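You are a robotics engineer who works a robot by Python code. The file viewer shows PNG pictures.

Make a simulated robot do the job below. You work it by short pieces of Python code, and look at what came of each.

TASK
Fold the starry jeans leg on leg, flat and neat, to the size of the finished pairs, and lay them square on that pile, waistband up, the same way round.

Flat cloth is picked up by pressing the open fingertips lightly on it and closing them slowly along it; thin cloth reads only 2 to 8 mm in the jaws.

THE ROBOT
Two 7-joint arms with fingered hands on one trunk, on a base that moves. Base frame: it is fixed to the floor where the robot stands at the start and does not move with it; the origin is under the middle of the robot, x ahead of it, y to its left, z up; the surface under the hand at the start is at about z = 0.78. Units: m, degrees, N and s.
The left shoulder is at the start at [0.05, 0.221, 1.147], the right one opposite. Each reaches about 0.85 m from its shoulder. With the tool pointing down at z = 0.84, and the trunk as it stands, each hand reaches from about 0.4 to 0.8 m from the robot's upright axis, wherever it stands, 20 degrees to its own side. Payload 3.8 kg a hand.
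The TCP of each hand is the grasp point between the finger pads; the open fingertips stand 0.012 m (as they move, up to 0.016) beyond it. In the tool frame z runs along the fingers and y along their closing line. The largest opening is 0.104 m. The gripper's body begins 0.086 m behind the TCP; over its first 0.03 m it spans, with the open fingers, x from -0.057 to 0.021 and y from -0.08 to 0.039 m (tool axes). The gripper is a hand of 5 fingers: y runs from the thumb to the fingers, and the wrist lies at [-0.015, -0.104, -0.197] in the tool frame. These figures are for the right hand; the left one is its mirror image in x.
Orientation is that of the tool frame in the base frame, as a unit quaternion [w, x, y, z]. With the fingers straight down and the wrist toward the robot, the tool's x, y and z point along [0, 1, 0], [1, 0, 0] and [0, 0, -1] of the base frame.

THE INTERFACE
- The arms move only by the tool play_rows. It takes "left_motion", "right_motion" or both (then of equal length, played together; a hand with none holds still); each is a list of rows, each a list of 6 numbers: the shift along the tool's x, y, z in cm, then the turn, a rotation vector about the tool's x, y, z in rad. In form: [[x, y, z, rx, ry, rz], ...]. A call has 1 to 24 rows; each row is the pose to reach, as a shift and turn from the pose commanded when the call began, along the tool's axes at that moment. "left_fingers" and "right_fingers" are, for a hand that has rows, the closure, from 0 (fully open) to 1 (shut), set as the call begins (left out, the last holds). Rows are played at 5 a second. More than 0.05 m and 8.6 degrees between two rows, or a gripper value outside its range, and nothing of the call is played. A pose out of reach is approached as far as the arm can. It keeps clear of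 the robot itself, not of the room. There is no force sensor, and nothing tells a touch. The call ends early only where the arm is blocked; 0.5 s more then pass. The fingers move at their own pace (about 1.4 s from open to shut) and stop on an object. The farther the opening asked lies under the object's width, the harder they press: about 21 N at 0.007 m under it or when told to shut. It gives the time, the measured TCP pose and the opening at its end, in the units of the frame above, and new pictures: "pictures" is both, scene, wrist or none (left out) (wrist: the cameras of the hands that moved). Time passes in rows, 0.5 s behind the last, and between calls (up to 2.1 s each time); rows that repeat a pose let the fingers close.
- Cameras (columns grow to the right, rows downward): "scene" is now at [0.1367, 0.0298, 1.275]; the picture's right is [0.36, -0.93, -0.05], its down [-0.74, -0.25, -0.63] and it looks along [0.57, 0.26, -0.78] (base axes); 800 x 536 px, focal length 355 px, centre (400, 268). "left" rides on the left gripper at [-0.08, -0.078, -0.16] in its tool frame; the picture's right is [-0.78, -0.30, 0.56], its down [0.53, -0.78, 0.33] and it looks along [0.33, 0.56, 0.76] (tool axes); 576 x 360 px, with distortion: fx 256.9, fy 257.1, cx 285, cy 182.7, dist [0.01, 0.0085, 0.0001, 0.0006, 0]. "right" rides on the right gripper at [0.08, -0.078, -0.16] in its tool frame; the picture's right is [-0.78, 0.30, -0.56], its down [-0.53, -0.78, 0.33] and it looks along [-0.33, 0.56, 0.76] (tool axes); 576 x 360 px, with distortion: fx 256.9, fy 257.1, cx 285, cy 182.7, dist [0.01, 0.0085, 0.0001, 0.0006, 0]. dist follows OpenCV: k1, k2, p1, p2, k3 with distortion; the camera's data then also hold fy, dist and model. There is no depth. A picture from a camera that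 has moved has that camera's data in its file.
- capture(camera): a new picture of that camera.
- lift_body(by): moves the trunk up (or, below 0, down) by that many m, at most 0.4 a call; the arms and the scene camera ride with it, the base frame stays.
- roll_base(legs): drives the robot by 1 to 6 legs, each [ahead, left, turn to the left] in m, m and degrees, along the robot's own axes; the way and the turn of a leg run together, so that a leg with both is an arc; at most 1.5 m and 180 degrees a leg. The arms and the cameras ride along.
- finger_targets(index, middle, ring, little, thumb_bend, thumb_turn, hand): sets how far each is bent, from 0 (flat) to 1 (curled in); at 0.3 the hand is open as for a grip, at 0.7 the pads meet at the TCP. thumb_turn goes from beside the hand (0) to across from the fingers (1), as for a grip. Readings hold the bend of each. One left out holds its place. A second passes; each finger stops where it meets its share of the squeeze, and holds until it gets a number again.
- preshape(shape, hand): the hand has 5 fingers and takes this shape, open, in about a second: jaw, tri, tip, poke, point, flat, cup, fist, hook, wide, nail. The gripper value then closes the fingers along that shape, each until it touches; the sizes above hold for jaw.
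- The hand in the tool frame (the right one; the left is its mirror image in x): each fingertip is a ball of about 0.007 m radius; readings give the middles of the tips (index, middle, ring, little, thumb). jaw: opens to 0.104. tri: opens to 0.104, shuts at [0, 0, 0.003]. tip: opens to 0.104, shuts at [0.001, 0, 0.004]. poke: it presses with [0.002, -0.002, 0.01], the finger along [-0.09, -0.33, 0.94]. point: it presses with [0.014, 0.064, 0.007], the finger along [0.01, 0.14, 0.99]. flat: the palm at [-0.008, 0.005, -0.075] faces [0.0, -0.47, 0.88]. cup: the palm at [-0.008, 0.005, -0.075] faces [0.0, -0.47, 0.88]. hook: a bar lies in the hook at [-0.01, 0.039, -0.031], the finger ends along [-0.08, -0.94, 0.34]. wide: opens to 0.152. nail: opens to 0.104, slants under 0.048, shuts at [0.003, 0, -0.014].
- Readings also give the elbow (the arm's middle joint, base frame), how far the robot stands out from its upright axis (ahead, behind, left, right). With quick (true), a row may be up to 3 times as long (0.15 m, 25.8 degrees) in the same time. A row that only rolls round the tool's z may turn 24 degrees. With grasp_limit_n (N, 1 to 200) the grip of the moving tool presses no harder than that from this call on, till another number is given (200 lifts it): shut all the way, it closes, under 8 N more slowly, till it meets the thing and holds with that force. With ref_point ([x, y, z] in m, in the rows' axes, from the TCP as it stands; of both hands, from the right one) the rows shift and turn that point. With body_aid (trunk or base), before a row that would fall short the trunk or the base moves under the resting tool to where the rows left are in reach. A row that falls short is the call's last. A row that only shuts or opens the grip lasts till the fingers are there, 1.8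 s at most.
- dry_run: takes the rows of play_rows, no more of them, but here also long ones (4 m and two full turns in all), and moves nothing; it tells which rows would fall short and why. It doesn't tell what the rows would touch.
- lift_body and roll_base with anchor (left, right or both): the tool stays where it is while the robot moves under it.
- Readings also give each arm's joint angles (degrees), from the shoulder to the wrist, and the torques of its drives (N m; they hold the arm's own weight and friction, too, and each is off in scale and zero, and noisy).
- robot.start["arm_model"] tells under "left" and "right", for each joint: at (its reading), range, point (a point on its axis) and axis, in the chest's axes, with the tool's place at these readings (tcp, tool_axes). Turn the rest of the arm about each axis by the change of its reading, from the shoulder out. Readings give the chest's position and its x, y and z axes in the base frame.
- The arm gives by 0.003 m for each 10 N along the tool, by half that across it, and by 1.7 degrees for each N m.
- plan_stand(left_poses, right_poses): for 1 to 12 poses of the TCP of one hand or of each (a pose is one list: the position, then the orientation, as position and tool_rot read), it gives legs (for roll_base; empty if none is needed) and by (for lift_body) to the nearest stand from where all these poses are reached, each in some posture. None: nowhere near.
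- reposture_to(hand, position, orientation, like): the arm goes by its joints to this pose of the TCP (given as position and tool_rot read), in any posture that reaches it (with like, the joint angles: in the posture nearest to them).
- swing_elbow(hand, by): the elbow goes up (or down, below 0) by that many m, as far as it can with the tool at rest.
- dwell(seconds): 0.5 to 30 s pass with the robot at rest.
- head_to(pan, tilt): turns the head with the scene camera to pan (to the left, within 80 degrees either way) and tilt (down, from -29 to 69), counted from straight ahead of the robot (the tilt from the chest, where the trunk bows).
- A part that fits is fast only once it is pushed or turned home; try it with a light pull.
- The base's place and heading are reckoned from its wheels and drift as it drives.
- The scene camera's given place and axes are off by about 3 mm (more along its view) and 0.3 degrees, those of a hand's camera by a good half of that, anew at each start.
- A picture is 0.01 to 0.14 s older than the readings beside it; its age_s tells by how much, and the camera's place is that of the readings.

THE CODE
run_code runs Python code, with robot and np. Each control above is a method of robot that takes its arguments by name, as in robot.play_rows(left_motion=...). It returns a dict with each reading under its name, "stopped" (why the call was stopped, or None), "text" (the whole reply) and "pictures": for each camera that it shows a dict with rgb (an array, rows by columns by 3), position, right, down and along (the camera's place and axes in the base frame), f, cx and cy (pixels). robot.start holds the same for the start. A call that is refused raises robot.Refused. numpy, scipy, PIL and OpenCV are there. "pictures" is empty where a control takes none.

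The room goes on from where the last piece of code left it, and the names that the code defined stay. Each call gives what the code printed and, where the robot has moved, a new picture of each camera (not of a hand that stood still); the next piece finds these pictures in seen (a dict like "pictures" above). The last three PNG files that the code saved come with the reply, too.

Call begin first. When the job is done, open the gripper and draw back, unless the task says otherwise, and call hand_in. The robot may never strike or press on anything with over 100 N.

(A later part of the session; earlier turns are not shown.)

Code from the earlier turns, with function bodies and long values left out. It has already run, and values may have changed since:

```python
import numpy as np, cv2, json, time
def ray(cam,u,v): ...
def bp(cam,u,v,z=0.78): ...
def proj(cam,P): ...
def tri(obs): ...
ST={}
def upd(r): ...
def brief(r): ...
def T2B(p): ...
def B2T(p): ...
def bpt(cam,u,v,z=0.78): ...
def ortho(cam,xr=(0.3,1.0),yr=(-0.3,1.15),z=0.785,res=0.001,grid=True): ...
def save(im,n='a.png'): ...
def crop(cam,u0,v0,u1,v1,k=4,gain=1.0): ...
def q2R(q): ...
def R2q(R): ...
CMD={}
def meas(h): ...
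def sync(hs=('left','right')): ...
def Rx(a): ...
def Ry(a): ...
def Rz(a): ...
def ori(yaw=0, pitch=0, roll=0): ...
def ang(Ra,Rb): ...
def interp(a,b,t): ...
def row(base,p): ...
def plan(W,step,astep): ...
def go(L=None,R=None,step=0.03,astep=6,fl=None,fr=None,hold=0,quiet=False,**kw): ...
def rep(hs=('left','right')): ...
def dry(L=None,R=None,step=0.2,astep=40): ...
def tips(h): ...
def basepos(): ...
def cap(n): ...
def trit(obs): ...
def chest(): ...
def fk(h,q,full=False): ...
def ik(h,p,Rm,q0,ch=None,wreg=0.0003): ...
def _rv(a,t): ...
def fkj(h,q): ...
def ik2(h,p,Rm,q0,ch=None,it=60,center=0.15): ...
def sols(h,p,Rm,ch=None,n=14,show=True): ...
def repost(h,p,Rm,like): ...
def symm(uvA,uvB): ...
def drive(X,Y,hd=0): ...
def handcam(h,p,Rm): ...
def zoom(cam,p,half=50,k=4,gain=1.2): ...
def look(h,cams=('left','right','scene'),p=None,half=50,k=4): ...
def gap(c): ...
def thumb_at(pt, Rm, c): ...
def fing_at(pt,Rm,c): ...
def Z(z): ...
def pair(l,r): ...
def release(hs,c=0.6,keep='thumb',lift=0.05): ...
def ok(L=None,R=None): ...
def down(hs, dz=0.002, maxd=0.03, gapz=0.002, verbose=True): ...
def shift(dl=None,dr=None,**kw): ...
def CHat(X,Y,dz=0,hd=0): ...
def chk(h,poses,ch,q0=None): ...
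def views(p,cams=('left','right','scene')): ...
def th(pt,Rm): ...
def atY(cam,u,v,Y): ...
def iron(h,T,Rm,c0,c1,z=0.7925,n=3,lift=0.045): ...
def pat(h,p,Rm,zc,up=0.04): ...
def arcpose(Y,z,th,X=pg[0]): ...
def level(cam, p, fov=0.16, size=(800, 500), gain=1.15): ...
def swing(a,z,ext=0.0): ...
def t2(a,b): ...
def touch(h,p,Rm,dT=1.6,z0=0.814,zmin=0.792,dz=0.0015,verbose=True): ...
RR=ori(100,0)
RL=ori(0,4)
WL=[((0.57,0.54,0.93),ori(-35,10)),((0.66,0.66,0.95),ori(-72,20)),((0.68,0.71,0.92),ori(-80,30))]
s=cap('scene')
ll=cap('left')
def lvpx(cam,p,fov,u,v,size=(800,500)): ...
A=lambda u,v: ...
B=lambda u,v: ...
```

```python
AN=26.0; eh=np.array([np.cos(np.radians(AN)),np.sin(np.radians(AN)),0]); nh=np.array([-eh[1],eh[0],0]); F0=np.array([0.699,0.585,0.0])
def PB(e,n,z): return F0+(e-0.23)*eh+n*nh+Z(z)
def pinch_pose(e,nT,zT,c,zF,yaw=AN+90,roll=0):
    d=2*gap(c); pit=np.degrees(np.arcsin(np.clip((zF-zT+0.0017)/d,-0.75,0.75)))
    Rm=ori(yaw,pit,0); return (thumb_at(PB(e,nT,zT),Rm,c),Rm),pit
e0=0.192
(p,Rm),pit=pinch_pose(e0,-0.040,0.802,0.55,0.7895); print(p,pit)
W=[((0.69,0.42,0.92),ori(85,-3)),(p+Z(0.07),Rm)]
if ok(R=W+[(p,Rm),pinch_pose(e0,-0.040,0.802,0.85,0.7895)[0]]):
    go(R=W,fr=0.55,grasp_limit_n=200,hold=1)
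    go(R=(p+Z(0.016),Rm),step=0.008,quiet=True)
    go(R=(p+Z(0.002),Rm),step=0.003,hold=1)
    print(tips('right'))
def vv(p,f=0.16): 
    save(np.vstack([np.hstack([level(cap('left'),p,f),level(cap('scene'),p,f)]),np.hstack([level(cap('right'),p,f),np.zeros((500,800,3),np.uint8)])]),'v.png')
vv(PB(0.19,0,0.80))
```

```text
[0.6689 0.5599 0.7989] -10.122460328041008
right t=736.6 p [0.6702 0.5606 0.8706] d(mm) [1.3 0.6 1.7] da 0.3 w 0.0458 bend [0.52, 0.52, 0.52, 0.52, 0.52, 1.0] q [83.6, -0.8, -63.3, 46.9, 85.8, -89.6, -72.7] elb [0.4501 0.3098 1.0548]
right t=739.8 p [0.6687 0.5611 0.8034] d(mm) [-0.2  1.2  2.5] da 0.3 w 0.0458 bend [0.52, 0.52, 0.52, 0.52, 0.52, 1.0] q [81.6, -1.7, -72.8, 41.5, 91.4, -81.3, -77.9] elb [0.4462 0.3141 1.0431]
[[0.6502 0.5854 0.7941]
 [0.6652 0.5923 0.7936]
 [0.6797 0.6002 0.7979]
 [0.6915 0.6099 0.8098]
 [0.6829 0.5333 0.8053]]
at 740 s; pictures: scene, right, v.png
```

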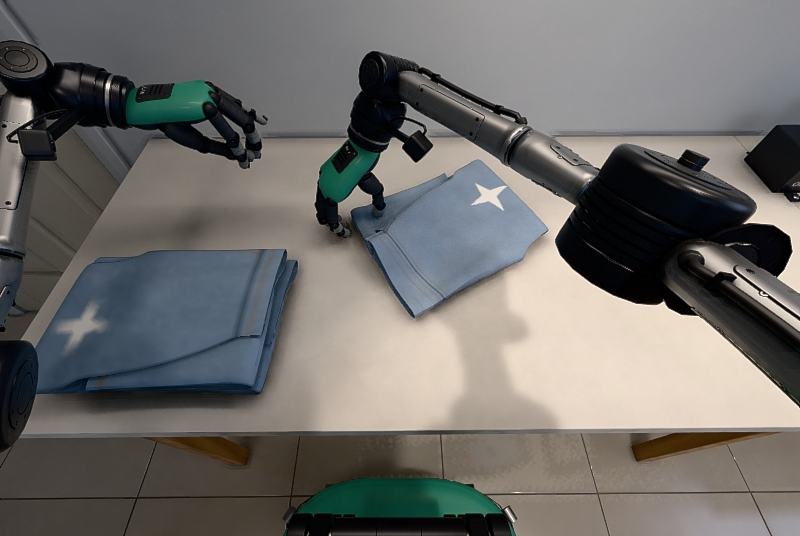

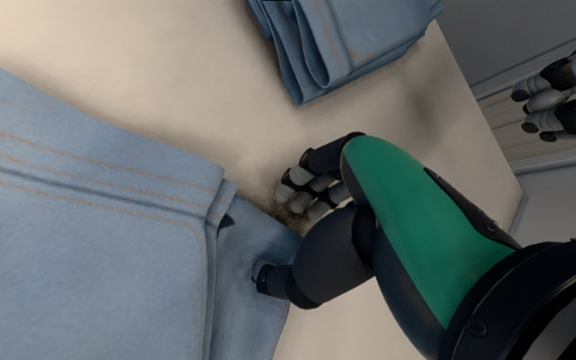

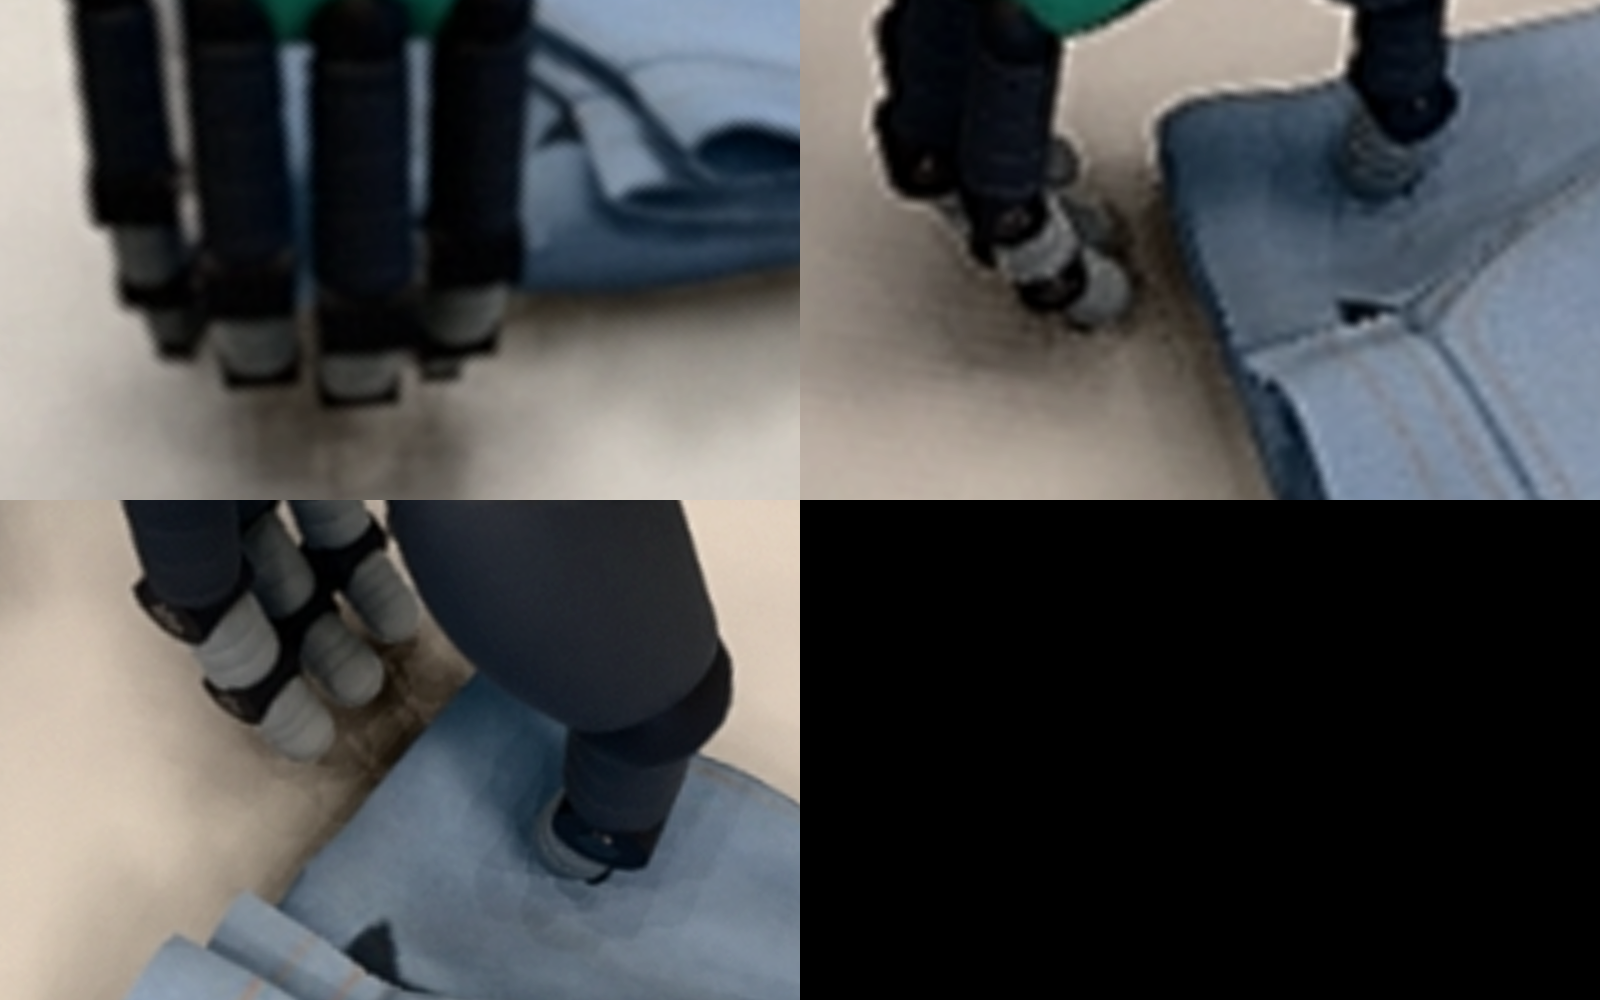

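```python
for c,zT,zF in [(0.55,0.7975,0.7865),(0.63,0.7975,0.7865),(0.70,0.7975,0.787),(0.75,0.7975,0.7875)]:
    P,pit=pinch_pose(e0,-0.040,zT,c,zF)
    go(R=P,fr=c,step=0.003,astep=2,quiet=True,hold=1)
    t=tips('right'); print(c,round(pit,1),[(round((x-F0)@nh,4),round(x[2],4)) for x in t[[0,1,2,4]]],ST['right_joint torques'][0])
vv(PB(0.19,0,0.80))
```

```text
0.55 -8.7 [(np.float64(0.0209), np.float64(0.7889)), (np.float64(0.0205), np.float64(0.7885)), (np.float64(0.0213), np.float64(0.7927)), (np.float64(-0.0405), np.float64(0.799))] 17.91
0.63 -10.0 [(np.float64(0.0113), np.float64(0.7898)), (np.float64(0.0127), np.float64(0.7896)), (np.float64(0.014), np.float64(0.7936)), (np.float64(-0.0381), np.float64(0.7997))] 17.67
0.7 -11.0 [(np.float64(0.0001), np.float64(0.7933)), (np.float64(0.0028), np.float64(0.7928)), (np.float64(-0.0001), np.float64(0.7966)), (np.float64(-0.0296), np.float64(0.8001))] 17.66
0.75 -11.6 [(np.float64(0.0007), np.float64(0.7908)), (np.float64(-0.0001), np.float64(0.7904)), (np.float64(0.0016), np.float64(0.7943)), (np.float64(-0.0389), np.float64(0.8003))] 18.1
at 744 s; pictures: scene, right, v.png
```

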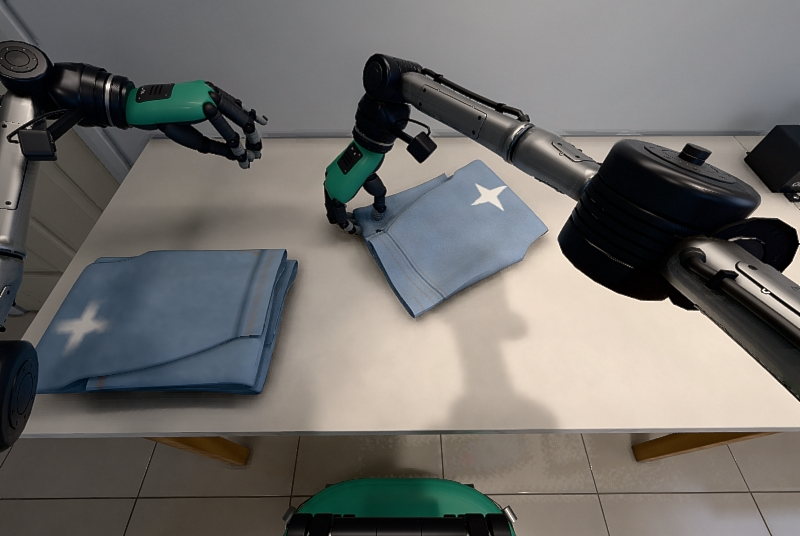

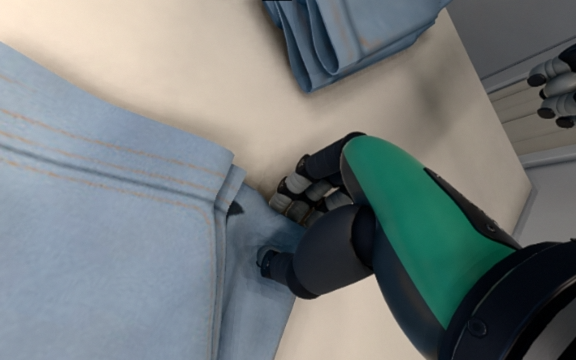

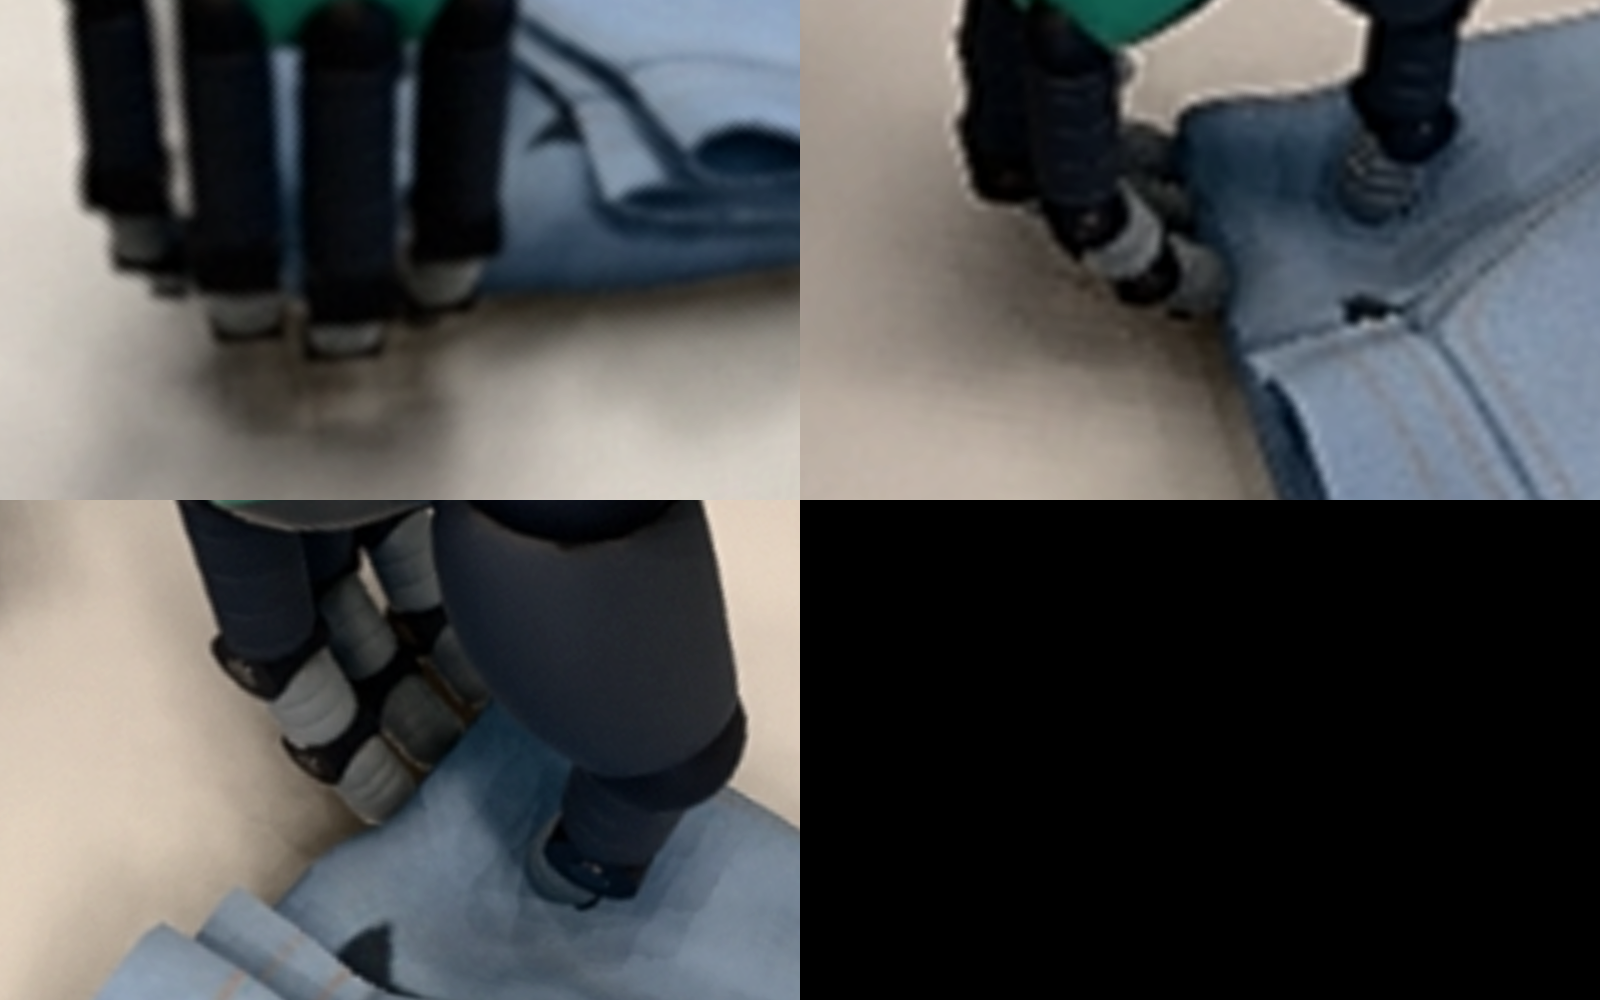

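```python
for c,zT,zF in [(0.75,0.7975,0.794),(0.75,0.7975,0.802),(0.80,0.7975,0.806)]:
    P,pit=pinch_pose(e0,-0.040,zT,c,zF)
    if not ok(R=P): break
    go(R=P,fr=c,step=0.003,astep=3,quiet=True,hold=1)
    t=tips('right'); print(c,round(pit,1),[(float(round((x-F0)@nh,4)),float(round(x[2],4))) for x in t[[0,1,2,4]]],ST['right_joint torques'][0])
rep(['right'])
vv(PB(0.19,0,0.80))
```

```text
0.75 -2.5 [(0.0008, 0.7975), (0.0023, 0.796), (0.0024, 0.8004), (-0.0404, 0.7999)] 18.35
0.75 8.6 [(-0.0003, 0.8057), (0.0004, 0.8055), (-0.0025, 0.8081), (-0.0367, 0.8011)] 18.28
0.8 16.4 [(-0.0081, 0.8076), (-0.0073, 0.8094), (-0.0121, 0.8093), (-0.0346, 0.8034)] 19.04
right t=748.1 p [0.6727 0.5478 0.8081] d(mm) [-2.3  0.3  3.3] da 1.0 w 0.0139 bend [0.65, 0.65, 0.68, 0.69, 0.65, 1.0] q [81.4, -7.4, -59.7, 12.8, 106.3, -89.3, -103.3] elb [0.4446 0.3387 1.049 ]
at 748 s; pictures: scene, right, v.png
```

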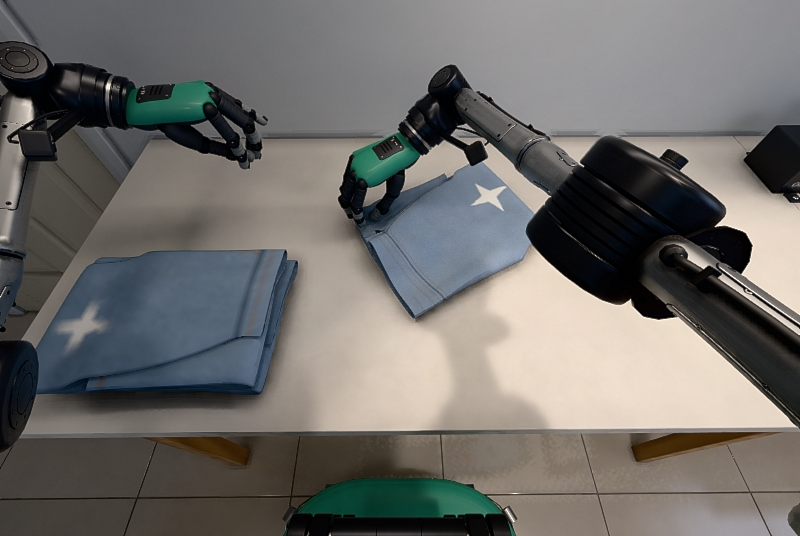

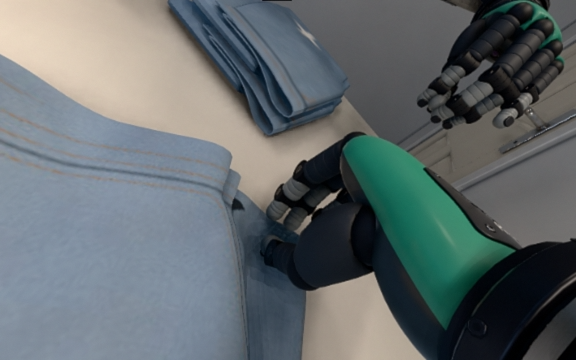

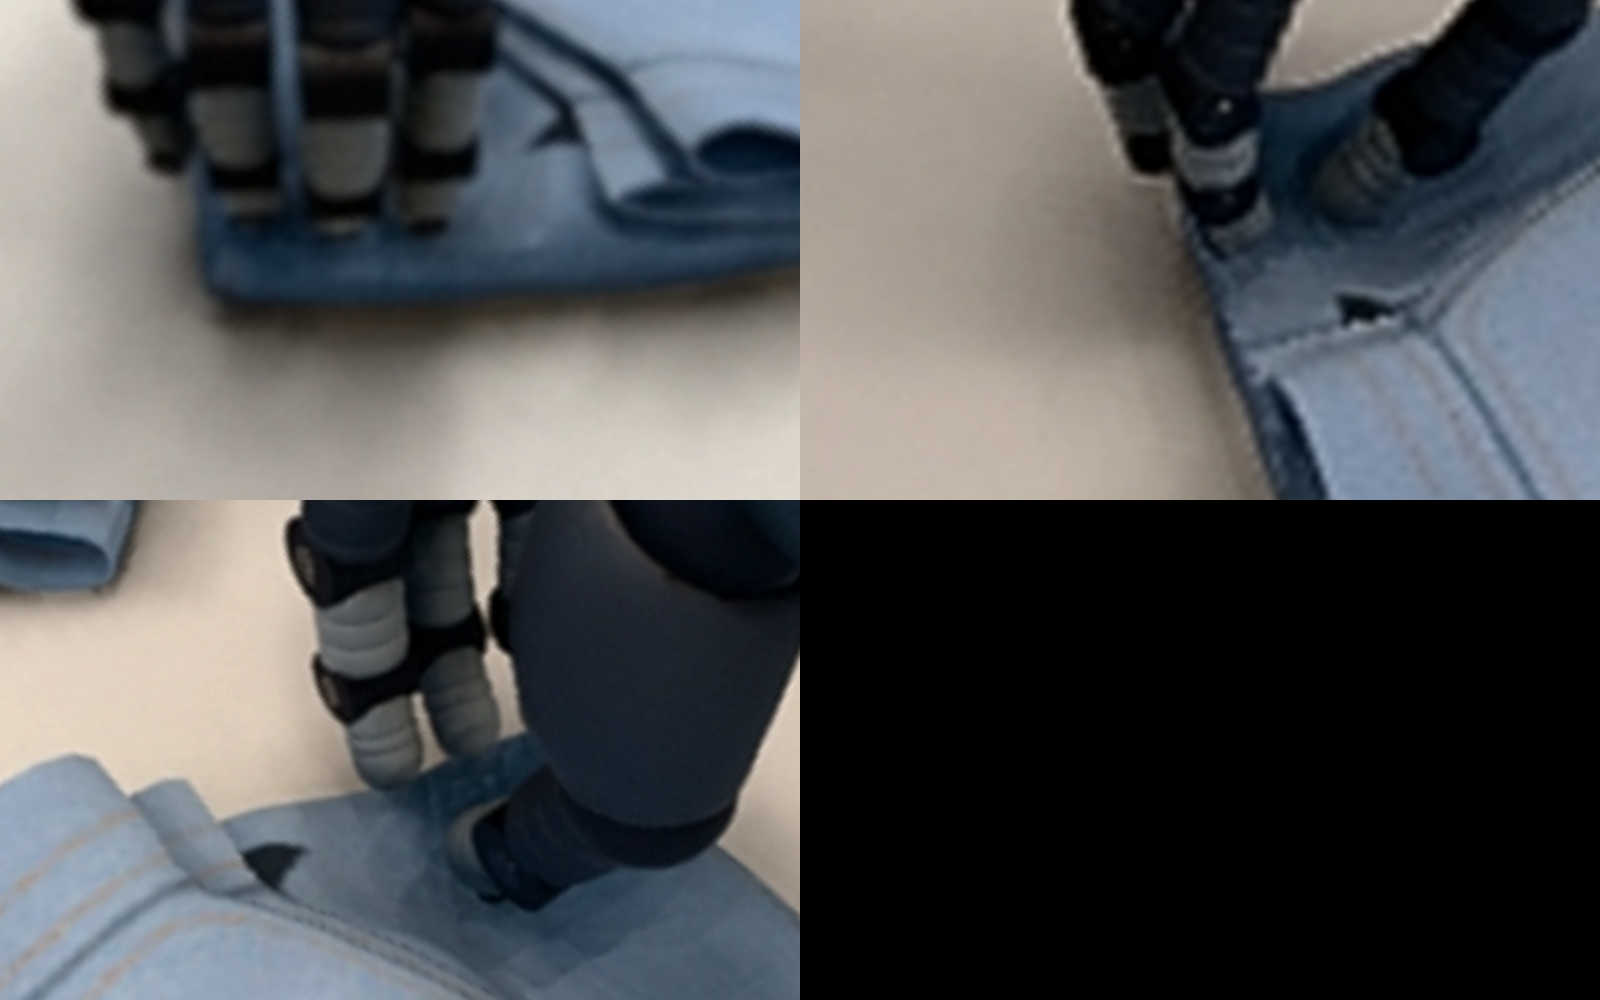

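```python
P,pit=pinch_pose(e0,-0.040,0.800,0.6,0.810)
go(R=P,fr=0.6,step=0.004,astep=3,quiet=True)
shift(dr=(0,0,0.03),step=0.008,quiet=True)
cS=0.6; RS=ori(AN+90,-36,0)
def spat(e,n,z,R_=None,c=None): 
    R_=RS if R_ is None else R_; c=cS if c is None else c
    return (fing_at(PB(e,n,z),R_,c),R_)
e1=0.138
W=[spat(e1,0.03,0.84),spat(e1,0.022,0.80)]
if ok(R=W+[spat(e1,-0.03,0.787)]):
    go(R=W[0],step=0.015,astep=5,quiet=True); go(R=W[1],step=0.008,hold=1)
    t0=ST['right_joint torques'][0]
    for z in [0.794,0.791,0.789,0.787,0.785,0.783]:
        go(R=spat(e1,0.022,z),quiet=True); t=tips('right')
        print(z,[(float(round((x-F0)@nh,4)),float(round(x[2],4))) for x in t[[0,1,2,3,4]]],round(ST['right_joint torques'][0]-t0,2))
        if ST['right_joint torques'][0]<t0-1.6: break
vv(PB(0.15,0,0.80))
```

```text
right t=754.4 p [0.615  0.5473 0.8217] d(mm) [-0.6  1.3  1.9] da 0.7 w 0.0423 bend [0.54, 0.54, 0.54, 0.54, 0.53, 1.0] q [88.9, 2.1, -89.8, 68.7, 80.2, -85.4, -49.4] elb [0.4525 0.296  1.069 ]
0.794 [(0.0241, 0.7962), (0.0243, 0.7963), (0.0262, 0.7996), (0.0363, 0.8085), (-0.0209, 0.8307)] 0.37
0.791 [(0.0235, 0.7912), (0.0237, 0.7913), (0.0257, 0.7947), (0.0357, 0.8036), (-0.0215, 0.8257)] 0.33
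0.789 [(0.0234, 0.7922), (0.0235, 0.7923), (0.0255, 0.7956), (0.0355, 0.8045), (-0.0216, 0.8267)] -0.44
0.787 [(0.0226, 0.788), (0.0228, 0.7881), (0.0248, 0.7915), (0.0348, 0.8004), (-0.0224, 0.8225)] 0.18
0.785 [(0.023, 0.7871), (0.0232, 0.7872), (0.0251, 0.7906), (0.0352, 0.7995), (-0.022, 0.8216)] -0.83
0.783 [(0.0239, 0.7871), (0.0237, 0.7868), (0.0269, 0.7892), (0.037, 0.7981), (-0.0204, 0.8203)] -1.44
at 758 s; pictures: scene, right, v.png
```

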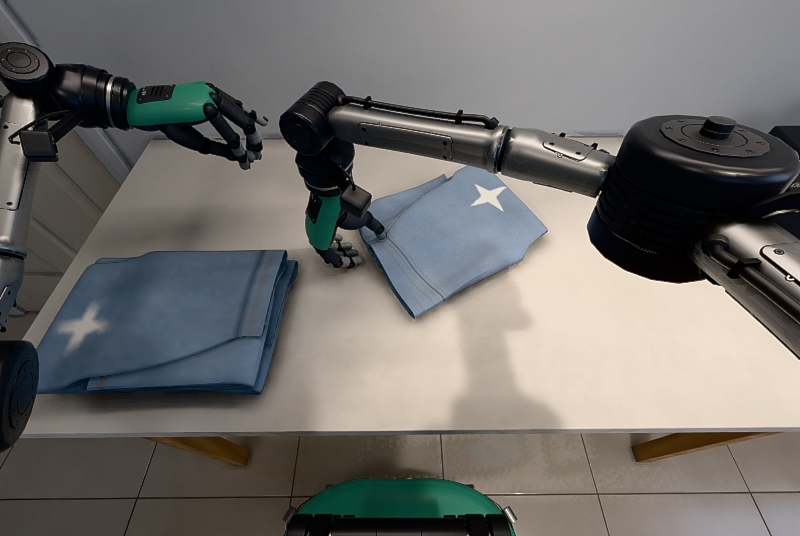

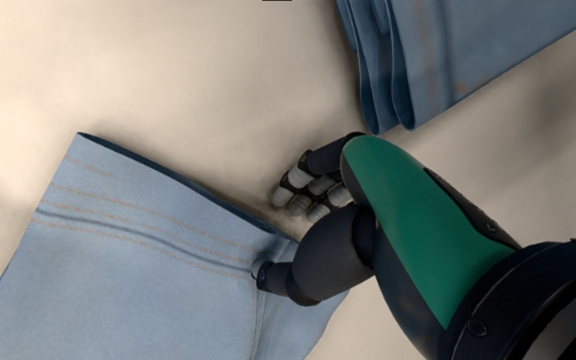

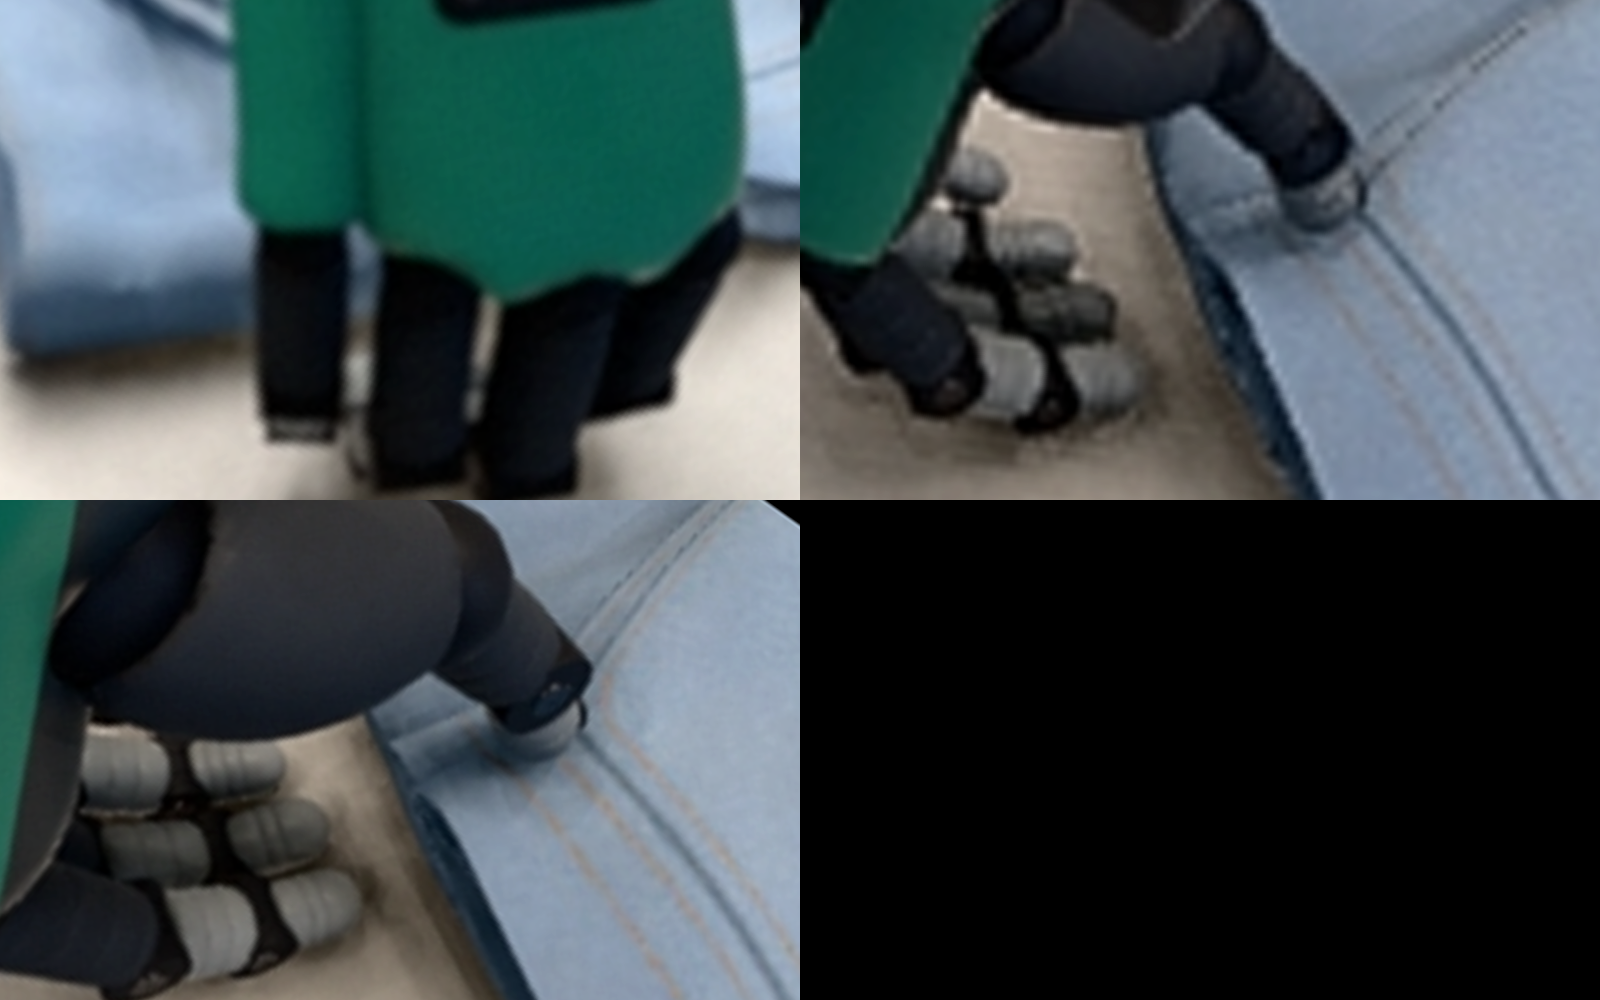

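```python
r=upd(robot.finger_targets(hand='right',thumb_bend=0.33))
def rt(h='right'):
    t=tips(h); print([(float(round((x-F0)@eh+0.23,3)),float(round((x-F0)@nh,4)),float(round(x[2],4))) for x in t],ST[h+'_joint torques'][0],ST[h+'_bend'] if h+'_bend' in ST else '')
rt()
go(R=spat(e1,0.010,0.7845),step=0.003,quiet=True); rt()
go(R=spat(e1,-0.002,0.7845),step=0.002,quiet=True); rt()
vv(PB(0.15,0,0.80))
```

```text
[(0.131, 0.0238, 0.7871), (0.148, 0.024, 0.7869), (0.165, 0.0267, 0.7892), (0.179, 0.0368, 0.7981), (0.14, -0.0413, 0.8373)] 15.4 [0.55, 0.55, 0.54, 0.54, 0.35, 1.0]
[(0.131, 0.0124, 0.7877), (0.148, 0.0117, 0.7881), (0.164, 0.0148, 0.7908), (0.178, 0.0249, 0.7996), (0.139, -0.053, 0.8391)] 16.67 [0.54, 0.54, 0.54, 0.54, 0.35, 1.0]
[(0.132, -0.0005, 0.7878), (0.149, 0.0008, 0.7869), (0.165, 0.002, 0.7908), (0.179, 0.0121, 0.7996), (0.141, -0.0658, 0.8393)] 16.51 [0.54, 0.54, 0.54, 0.54, 0.35, 1.0]
at 762 s; pictures: scene, right, v.png
```

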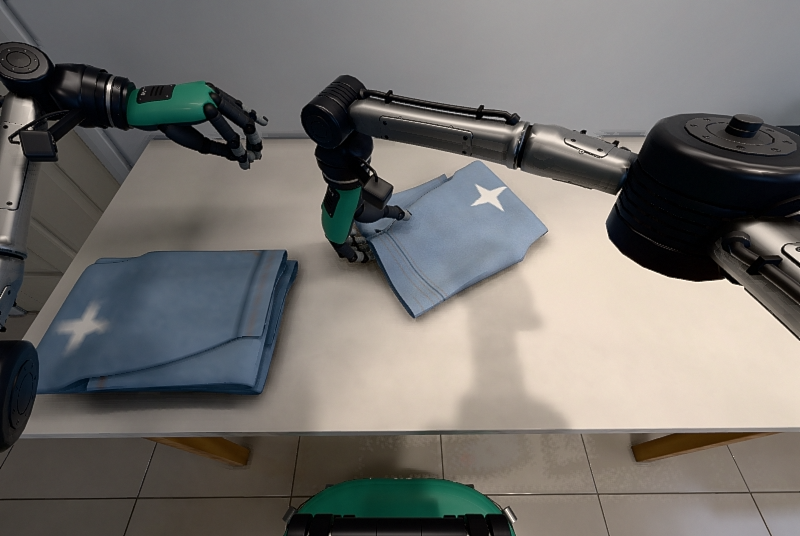

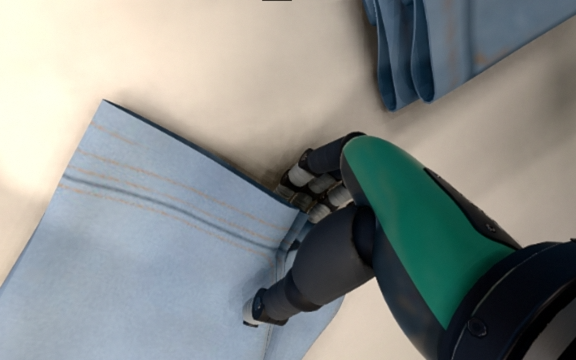

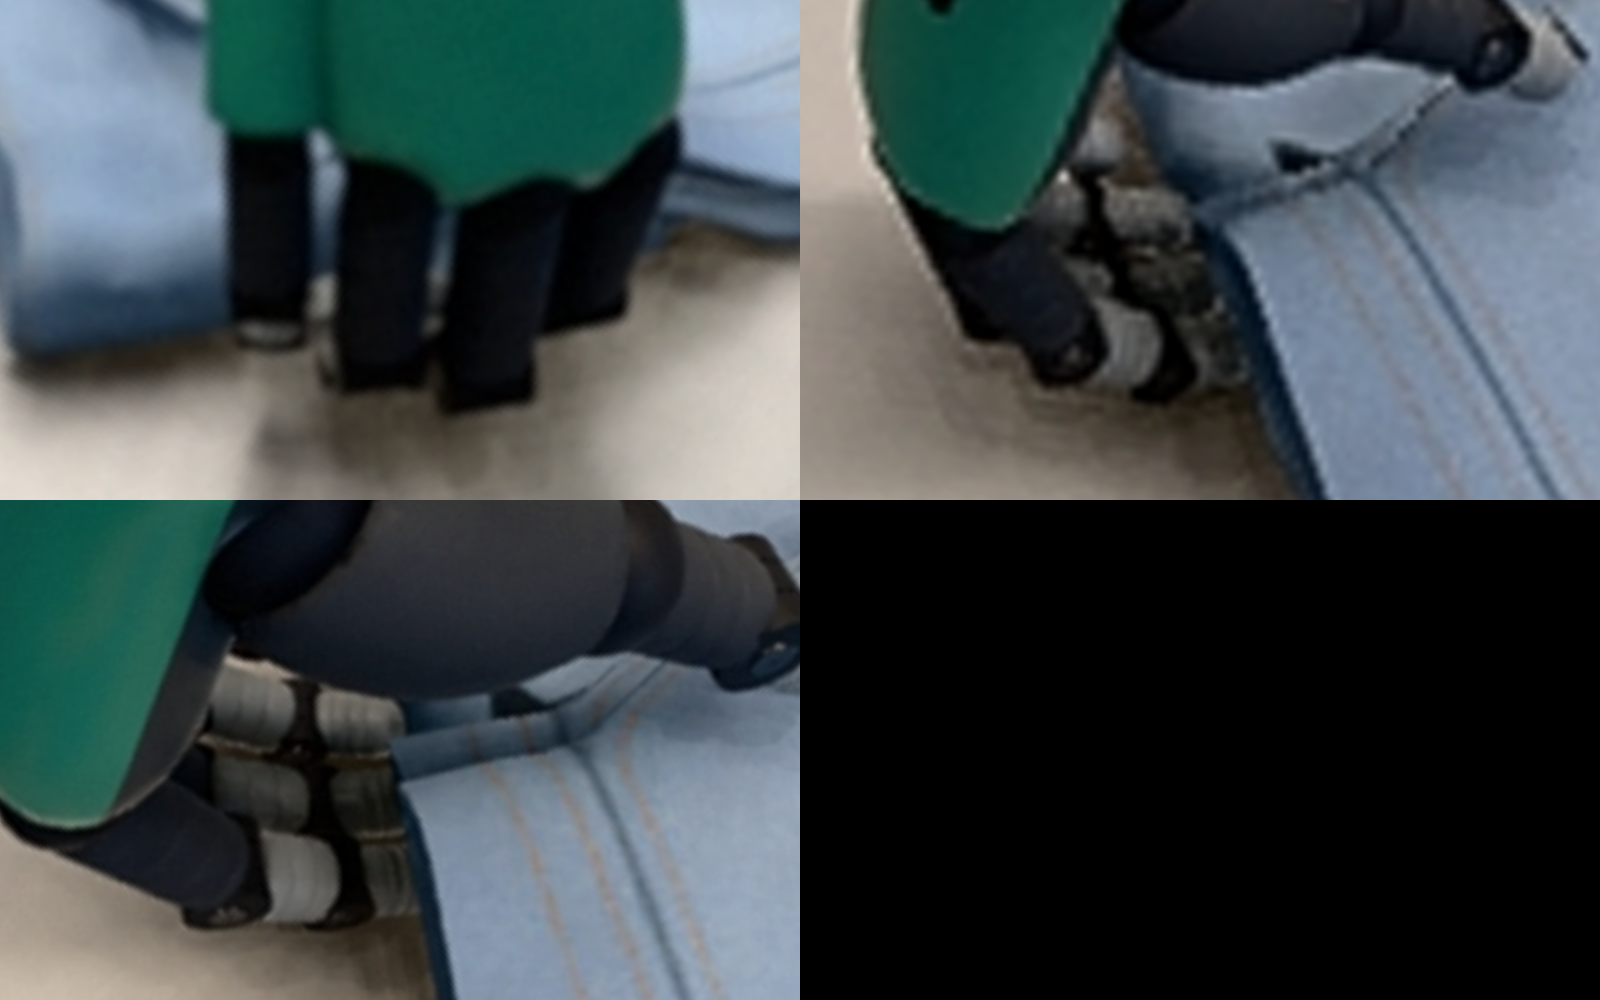

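```python
go(R=spat(e1,-0.014,0.7845),step=0.002,quiet=True); rt()
vv(PB(0.15,-0.005,0.80))
```

```text
[(0.129, -0.0111, 0.7872), (0.147, -0.0106, 0.7866), (0.164, -0.0093, 0.79), (0.177, 0.0007, 0.7993), (0.139, -0.0772, 0.8389)] 15.73 [0.54, 0.54, 0.54, 0.54, 0.35, 1.0]
at 764 s; pictures: scene, right, v.png
```

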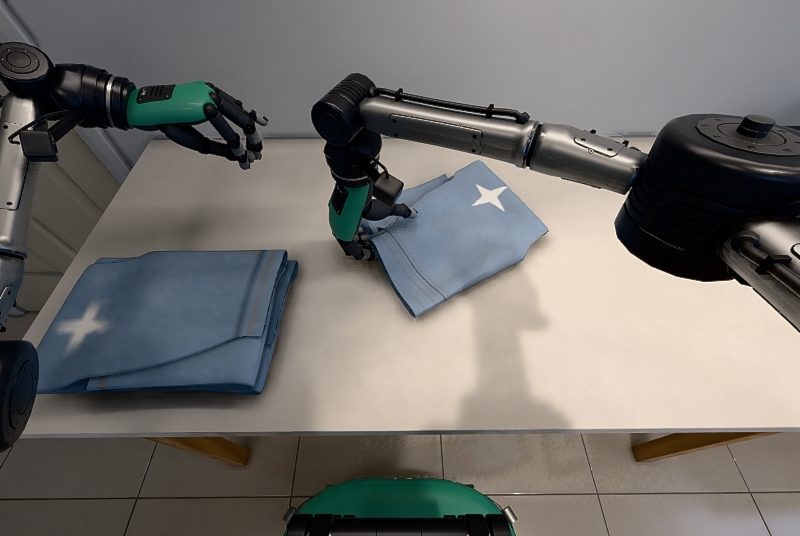

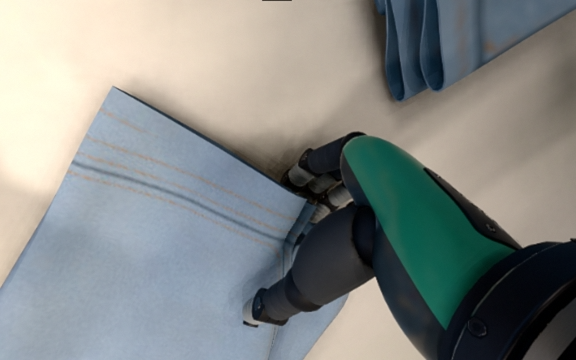

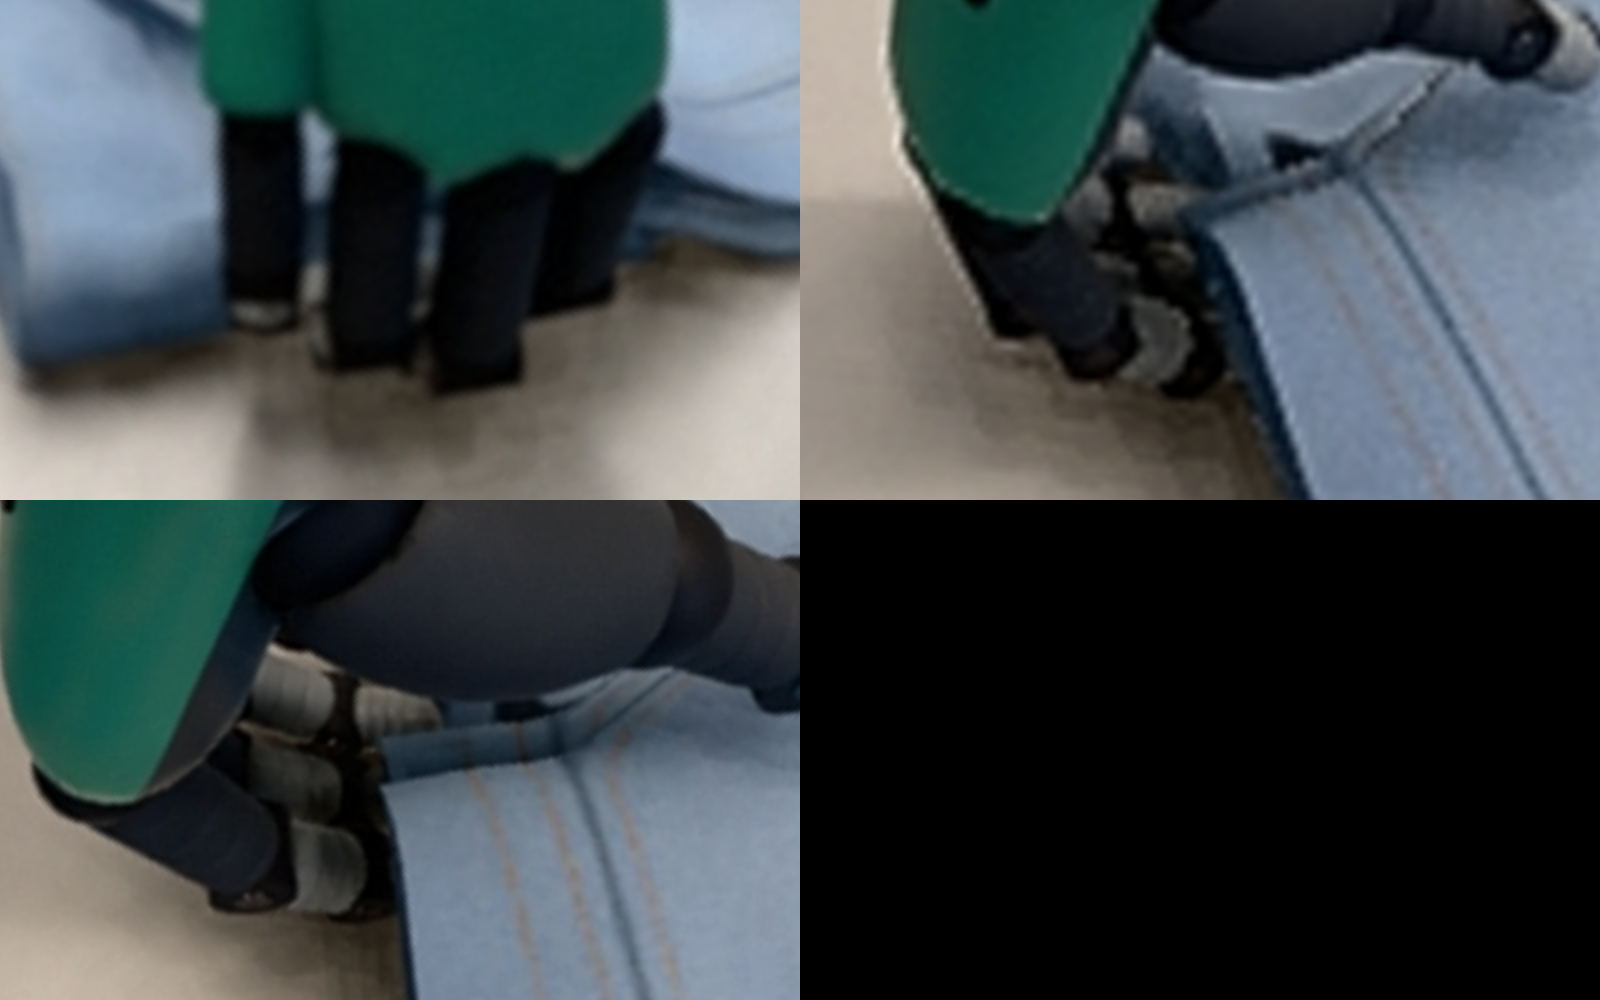

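```python
go(R=spat(e1,-0.016,0.800),step=0.002,quiet=True); rt()
vv(PB(0.15,-0.005,0.80))
```

```text
[(0.13, -0.0131, 0.8018), (0.148, -0.0126, 0.8012), (0.164, -0.0115, 0.8039), (0.178, -0.0013, 0.8139), (0.14, -0.0791, 0.8537)] 17.85 [0.53, 0.53, 0.54, 0.54, 0.35, 1.0]
at 766 s; pictures: scene, right, v.png
```

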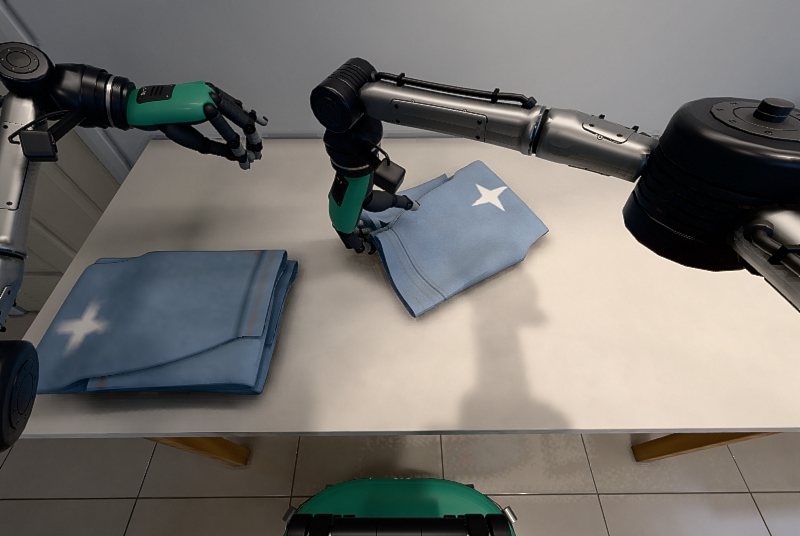

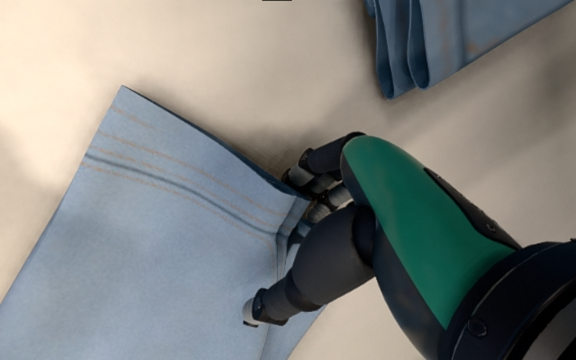

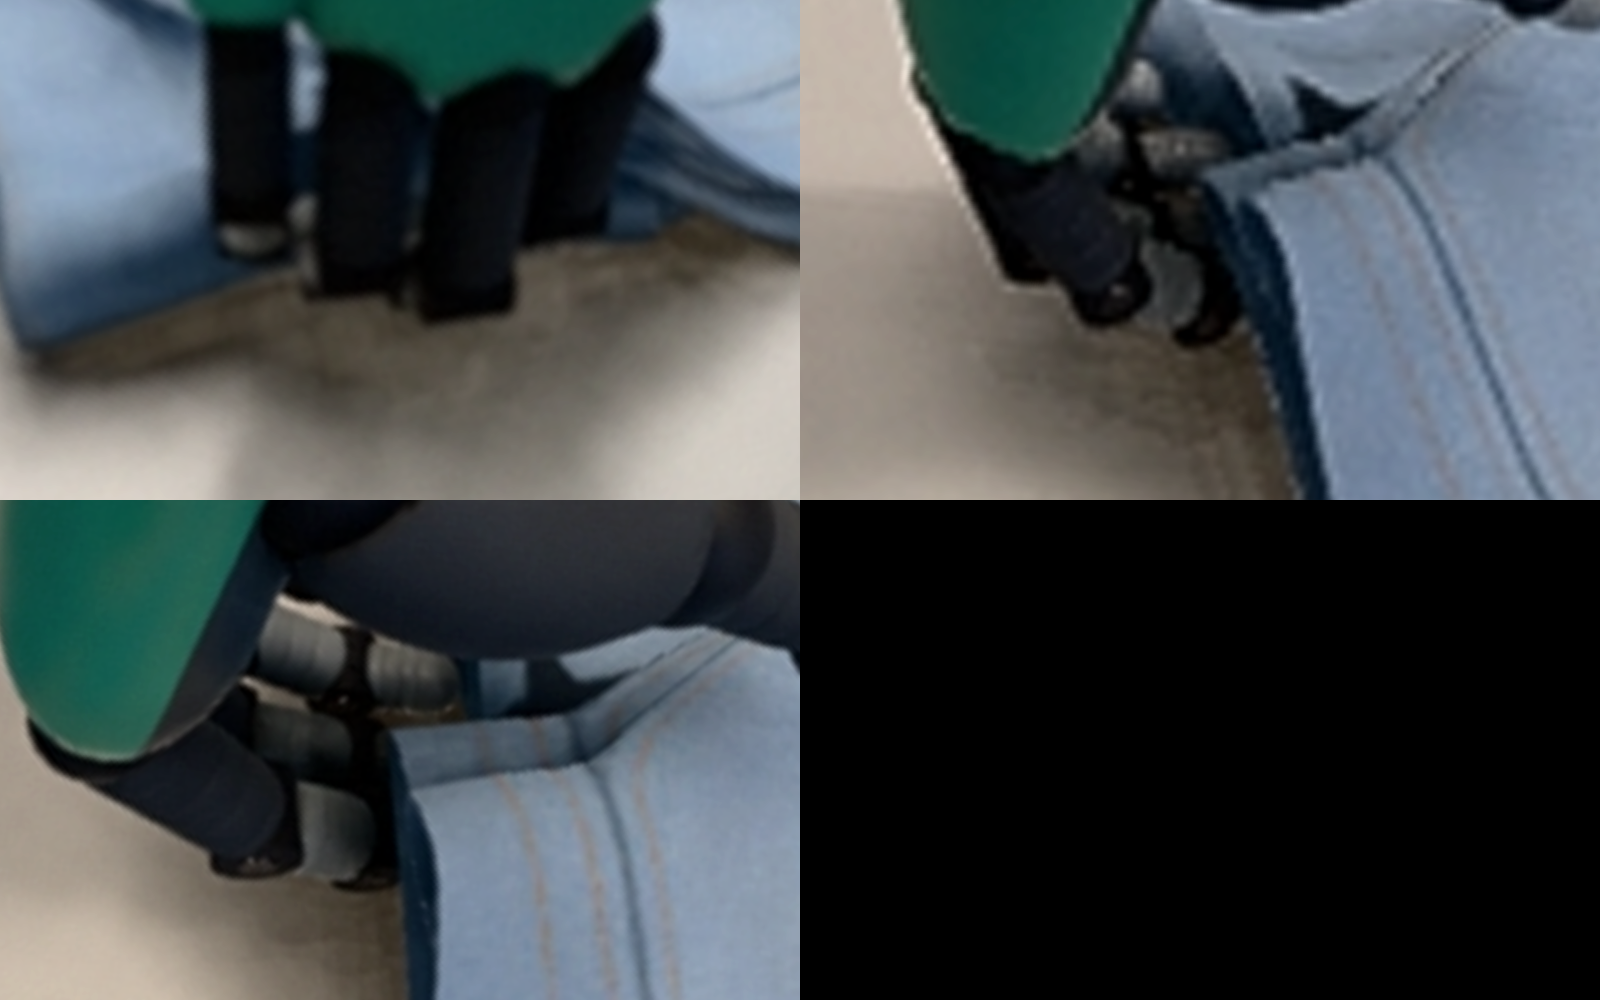

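```python
def Rax(a,deg): return cv2.Rodrigues(np.array(a,float)/np.linalg.norm(a)*np.radians(deg))[0]
go(R=spat(e1,-0.019,0.811),step=0.002,quiet=True); rt()
ring=tips('right')[2]; pm,Rm_=meas('right'); pc,Rc=CMD['right']
ringT=Rm_.T@(ring-pm); ringC=pc+Rc@ringT
def about(Q,d=(0,0,0)):
    R2=Q@Rc; return (ringC+np.array(d)-R2@ringT,R2)
P1=about(Rax(nh,-18)); P2=about(Rz(15)@Rax(nh,-18))
print(ok(R=[P1,P2]))
r=upd(robot.finger_targets(hand='right',index=0.44,middle=0.44)); rt()
vv(PB(0.15,-0.005,0.80))
```

```text
[(0.129, -0.0174, 0.8134), (0.147, -0.0169, 0.8128), (0.163, -0.0158, 0.8155), (0.177, -0.0056, 0.8255), (0.139, -0.0834, 0.8653)] 17.85 [0.53, 0.53, 0.54, 0.54, 0.35, 1.0]
True
[(0.13, -0.0078, 0.8054), (0.147, -0.0089, 0.806), (0.164, -0.0158, 0.8153), (0.177, -0.0056, 0.8253), (0.139, -0.0834, 0.8651)] 17.41 [0.44, 0.44, 0.54, 0.54, 0.35, 1.0]
at 768 s; pictures: scene, right, v.png
```

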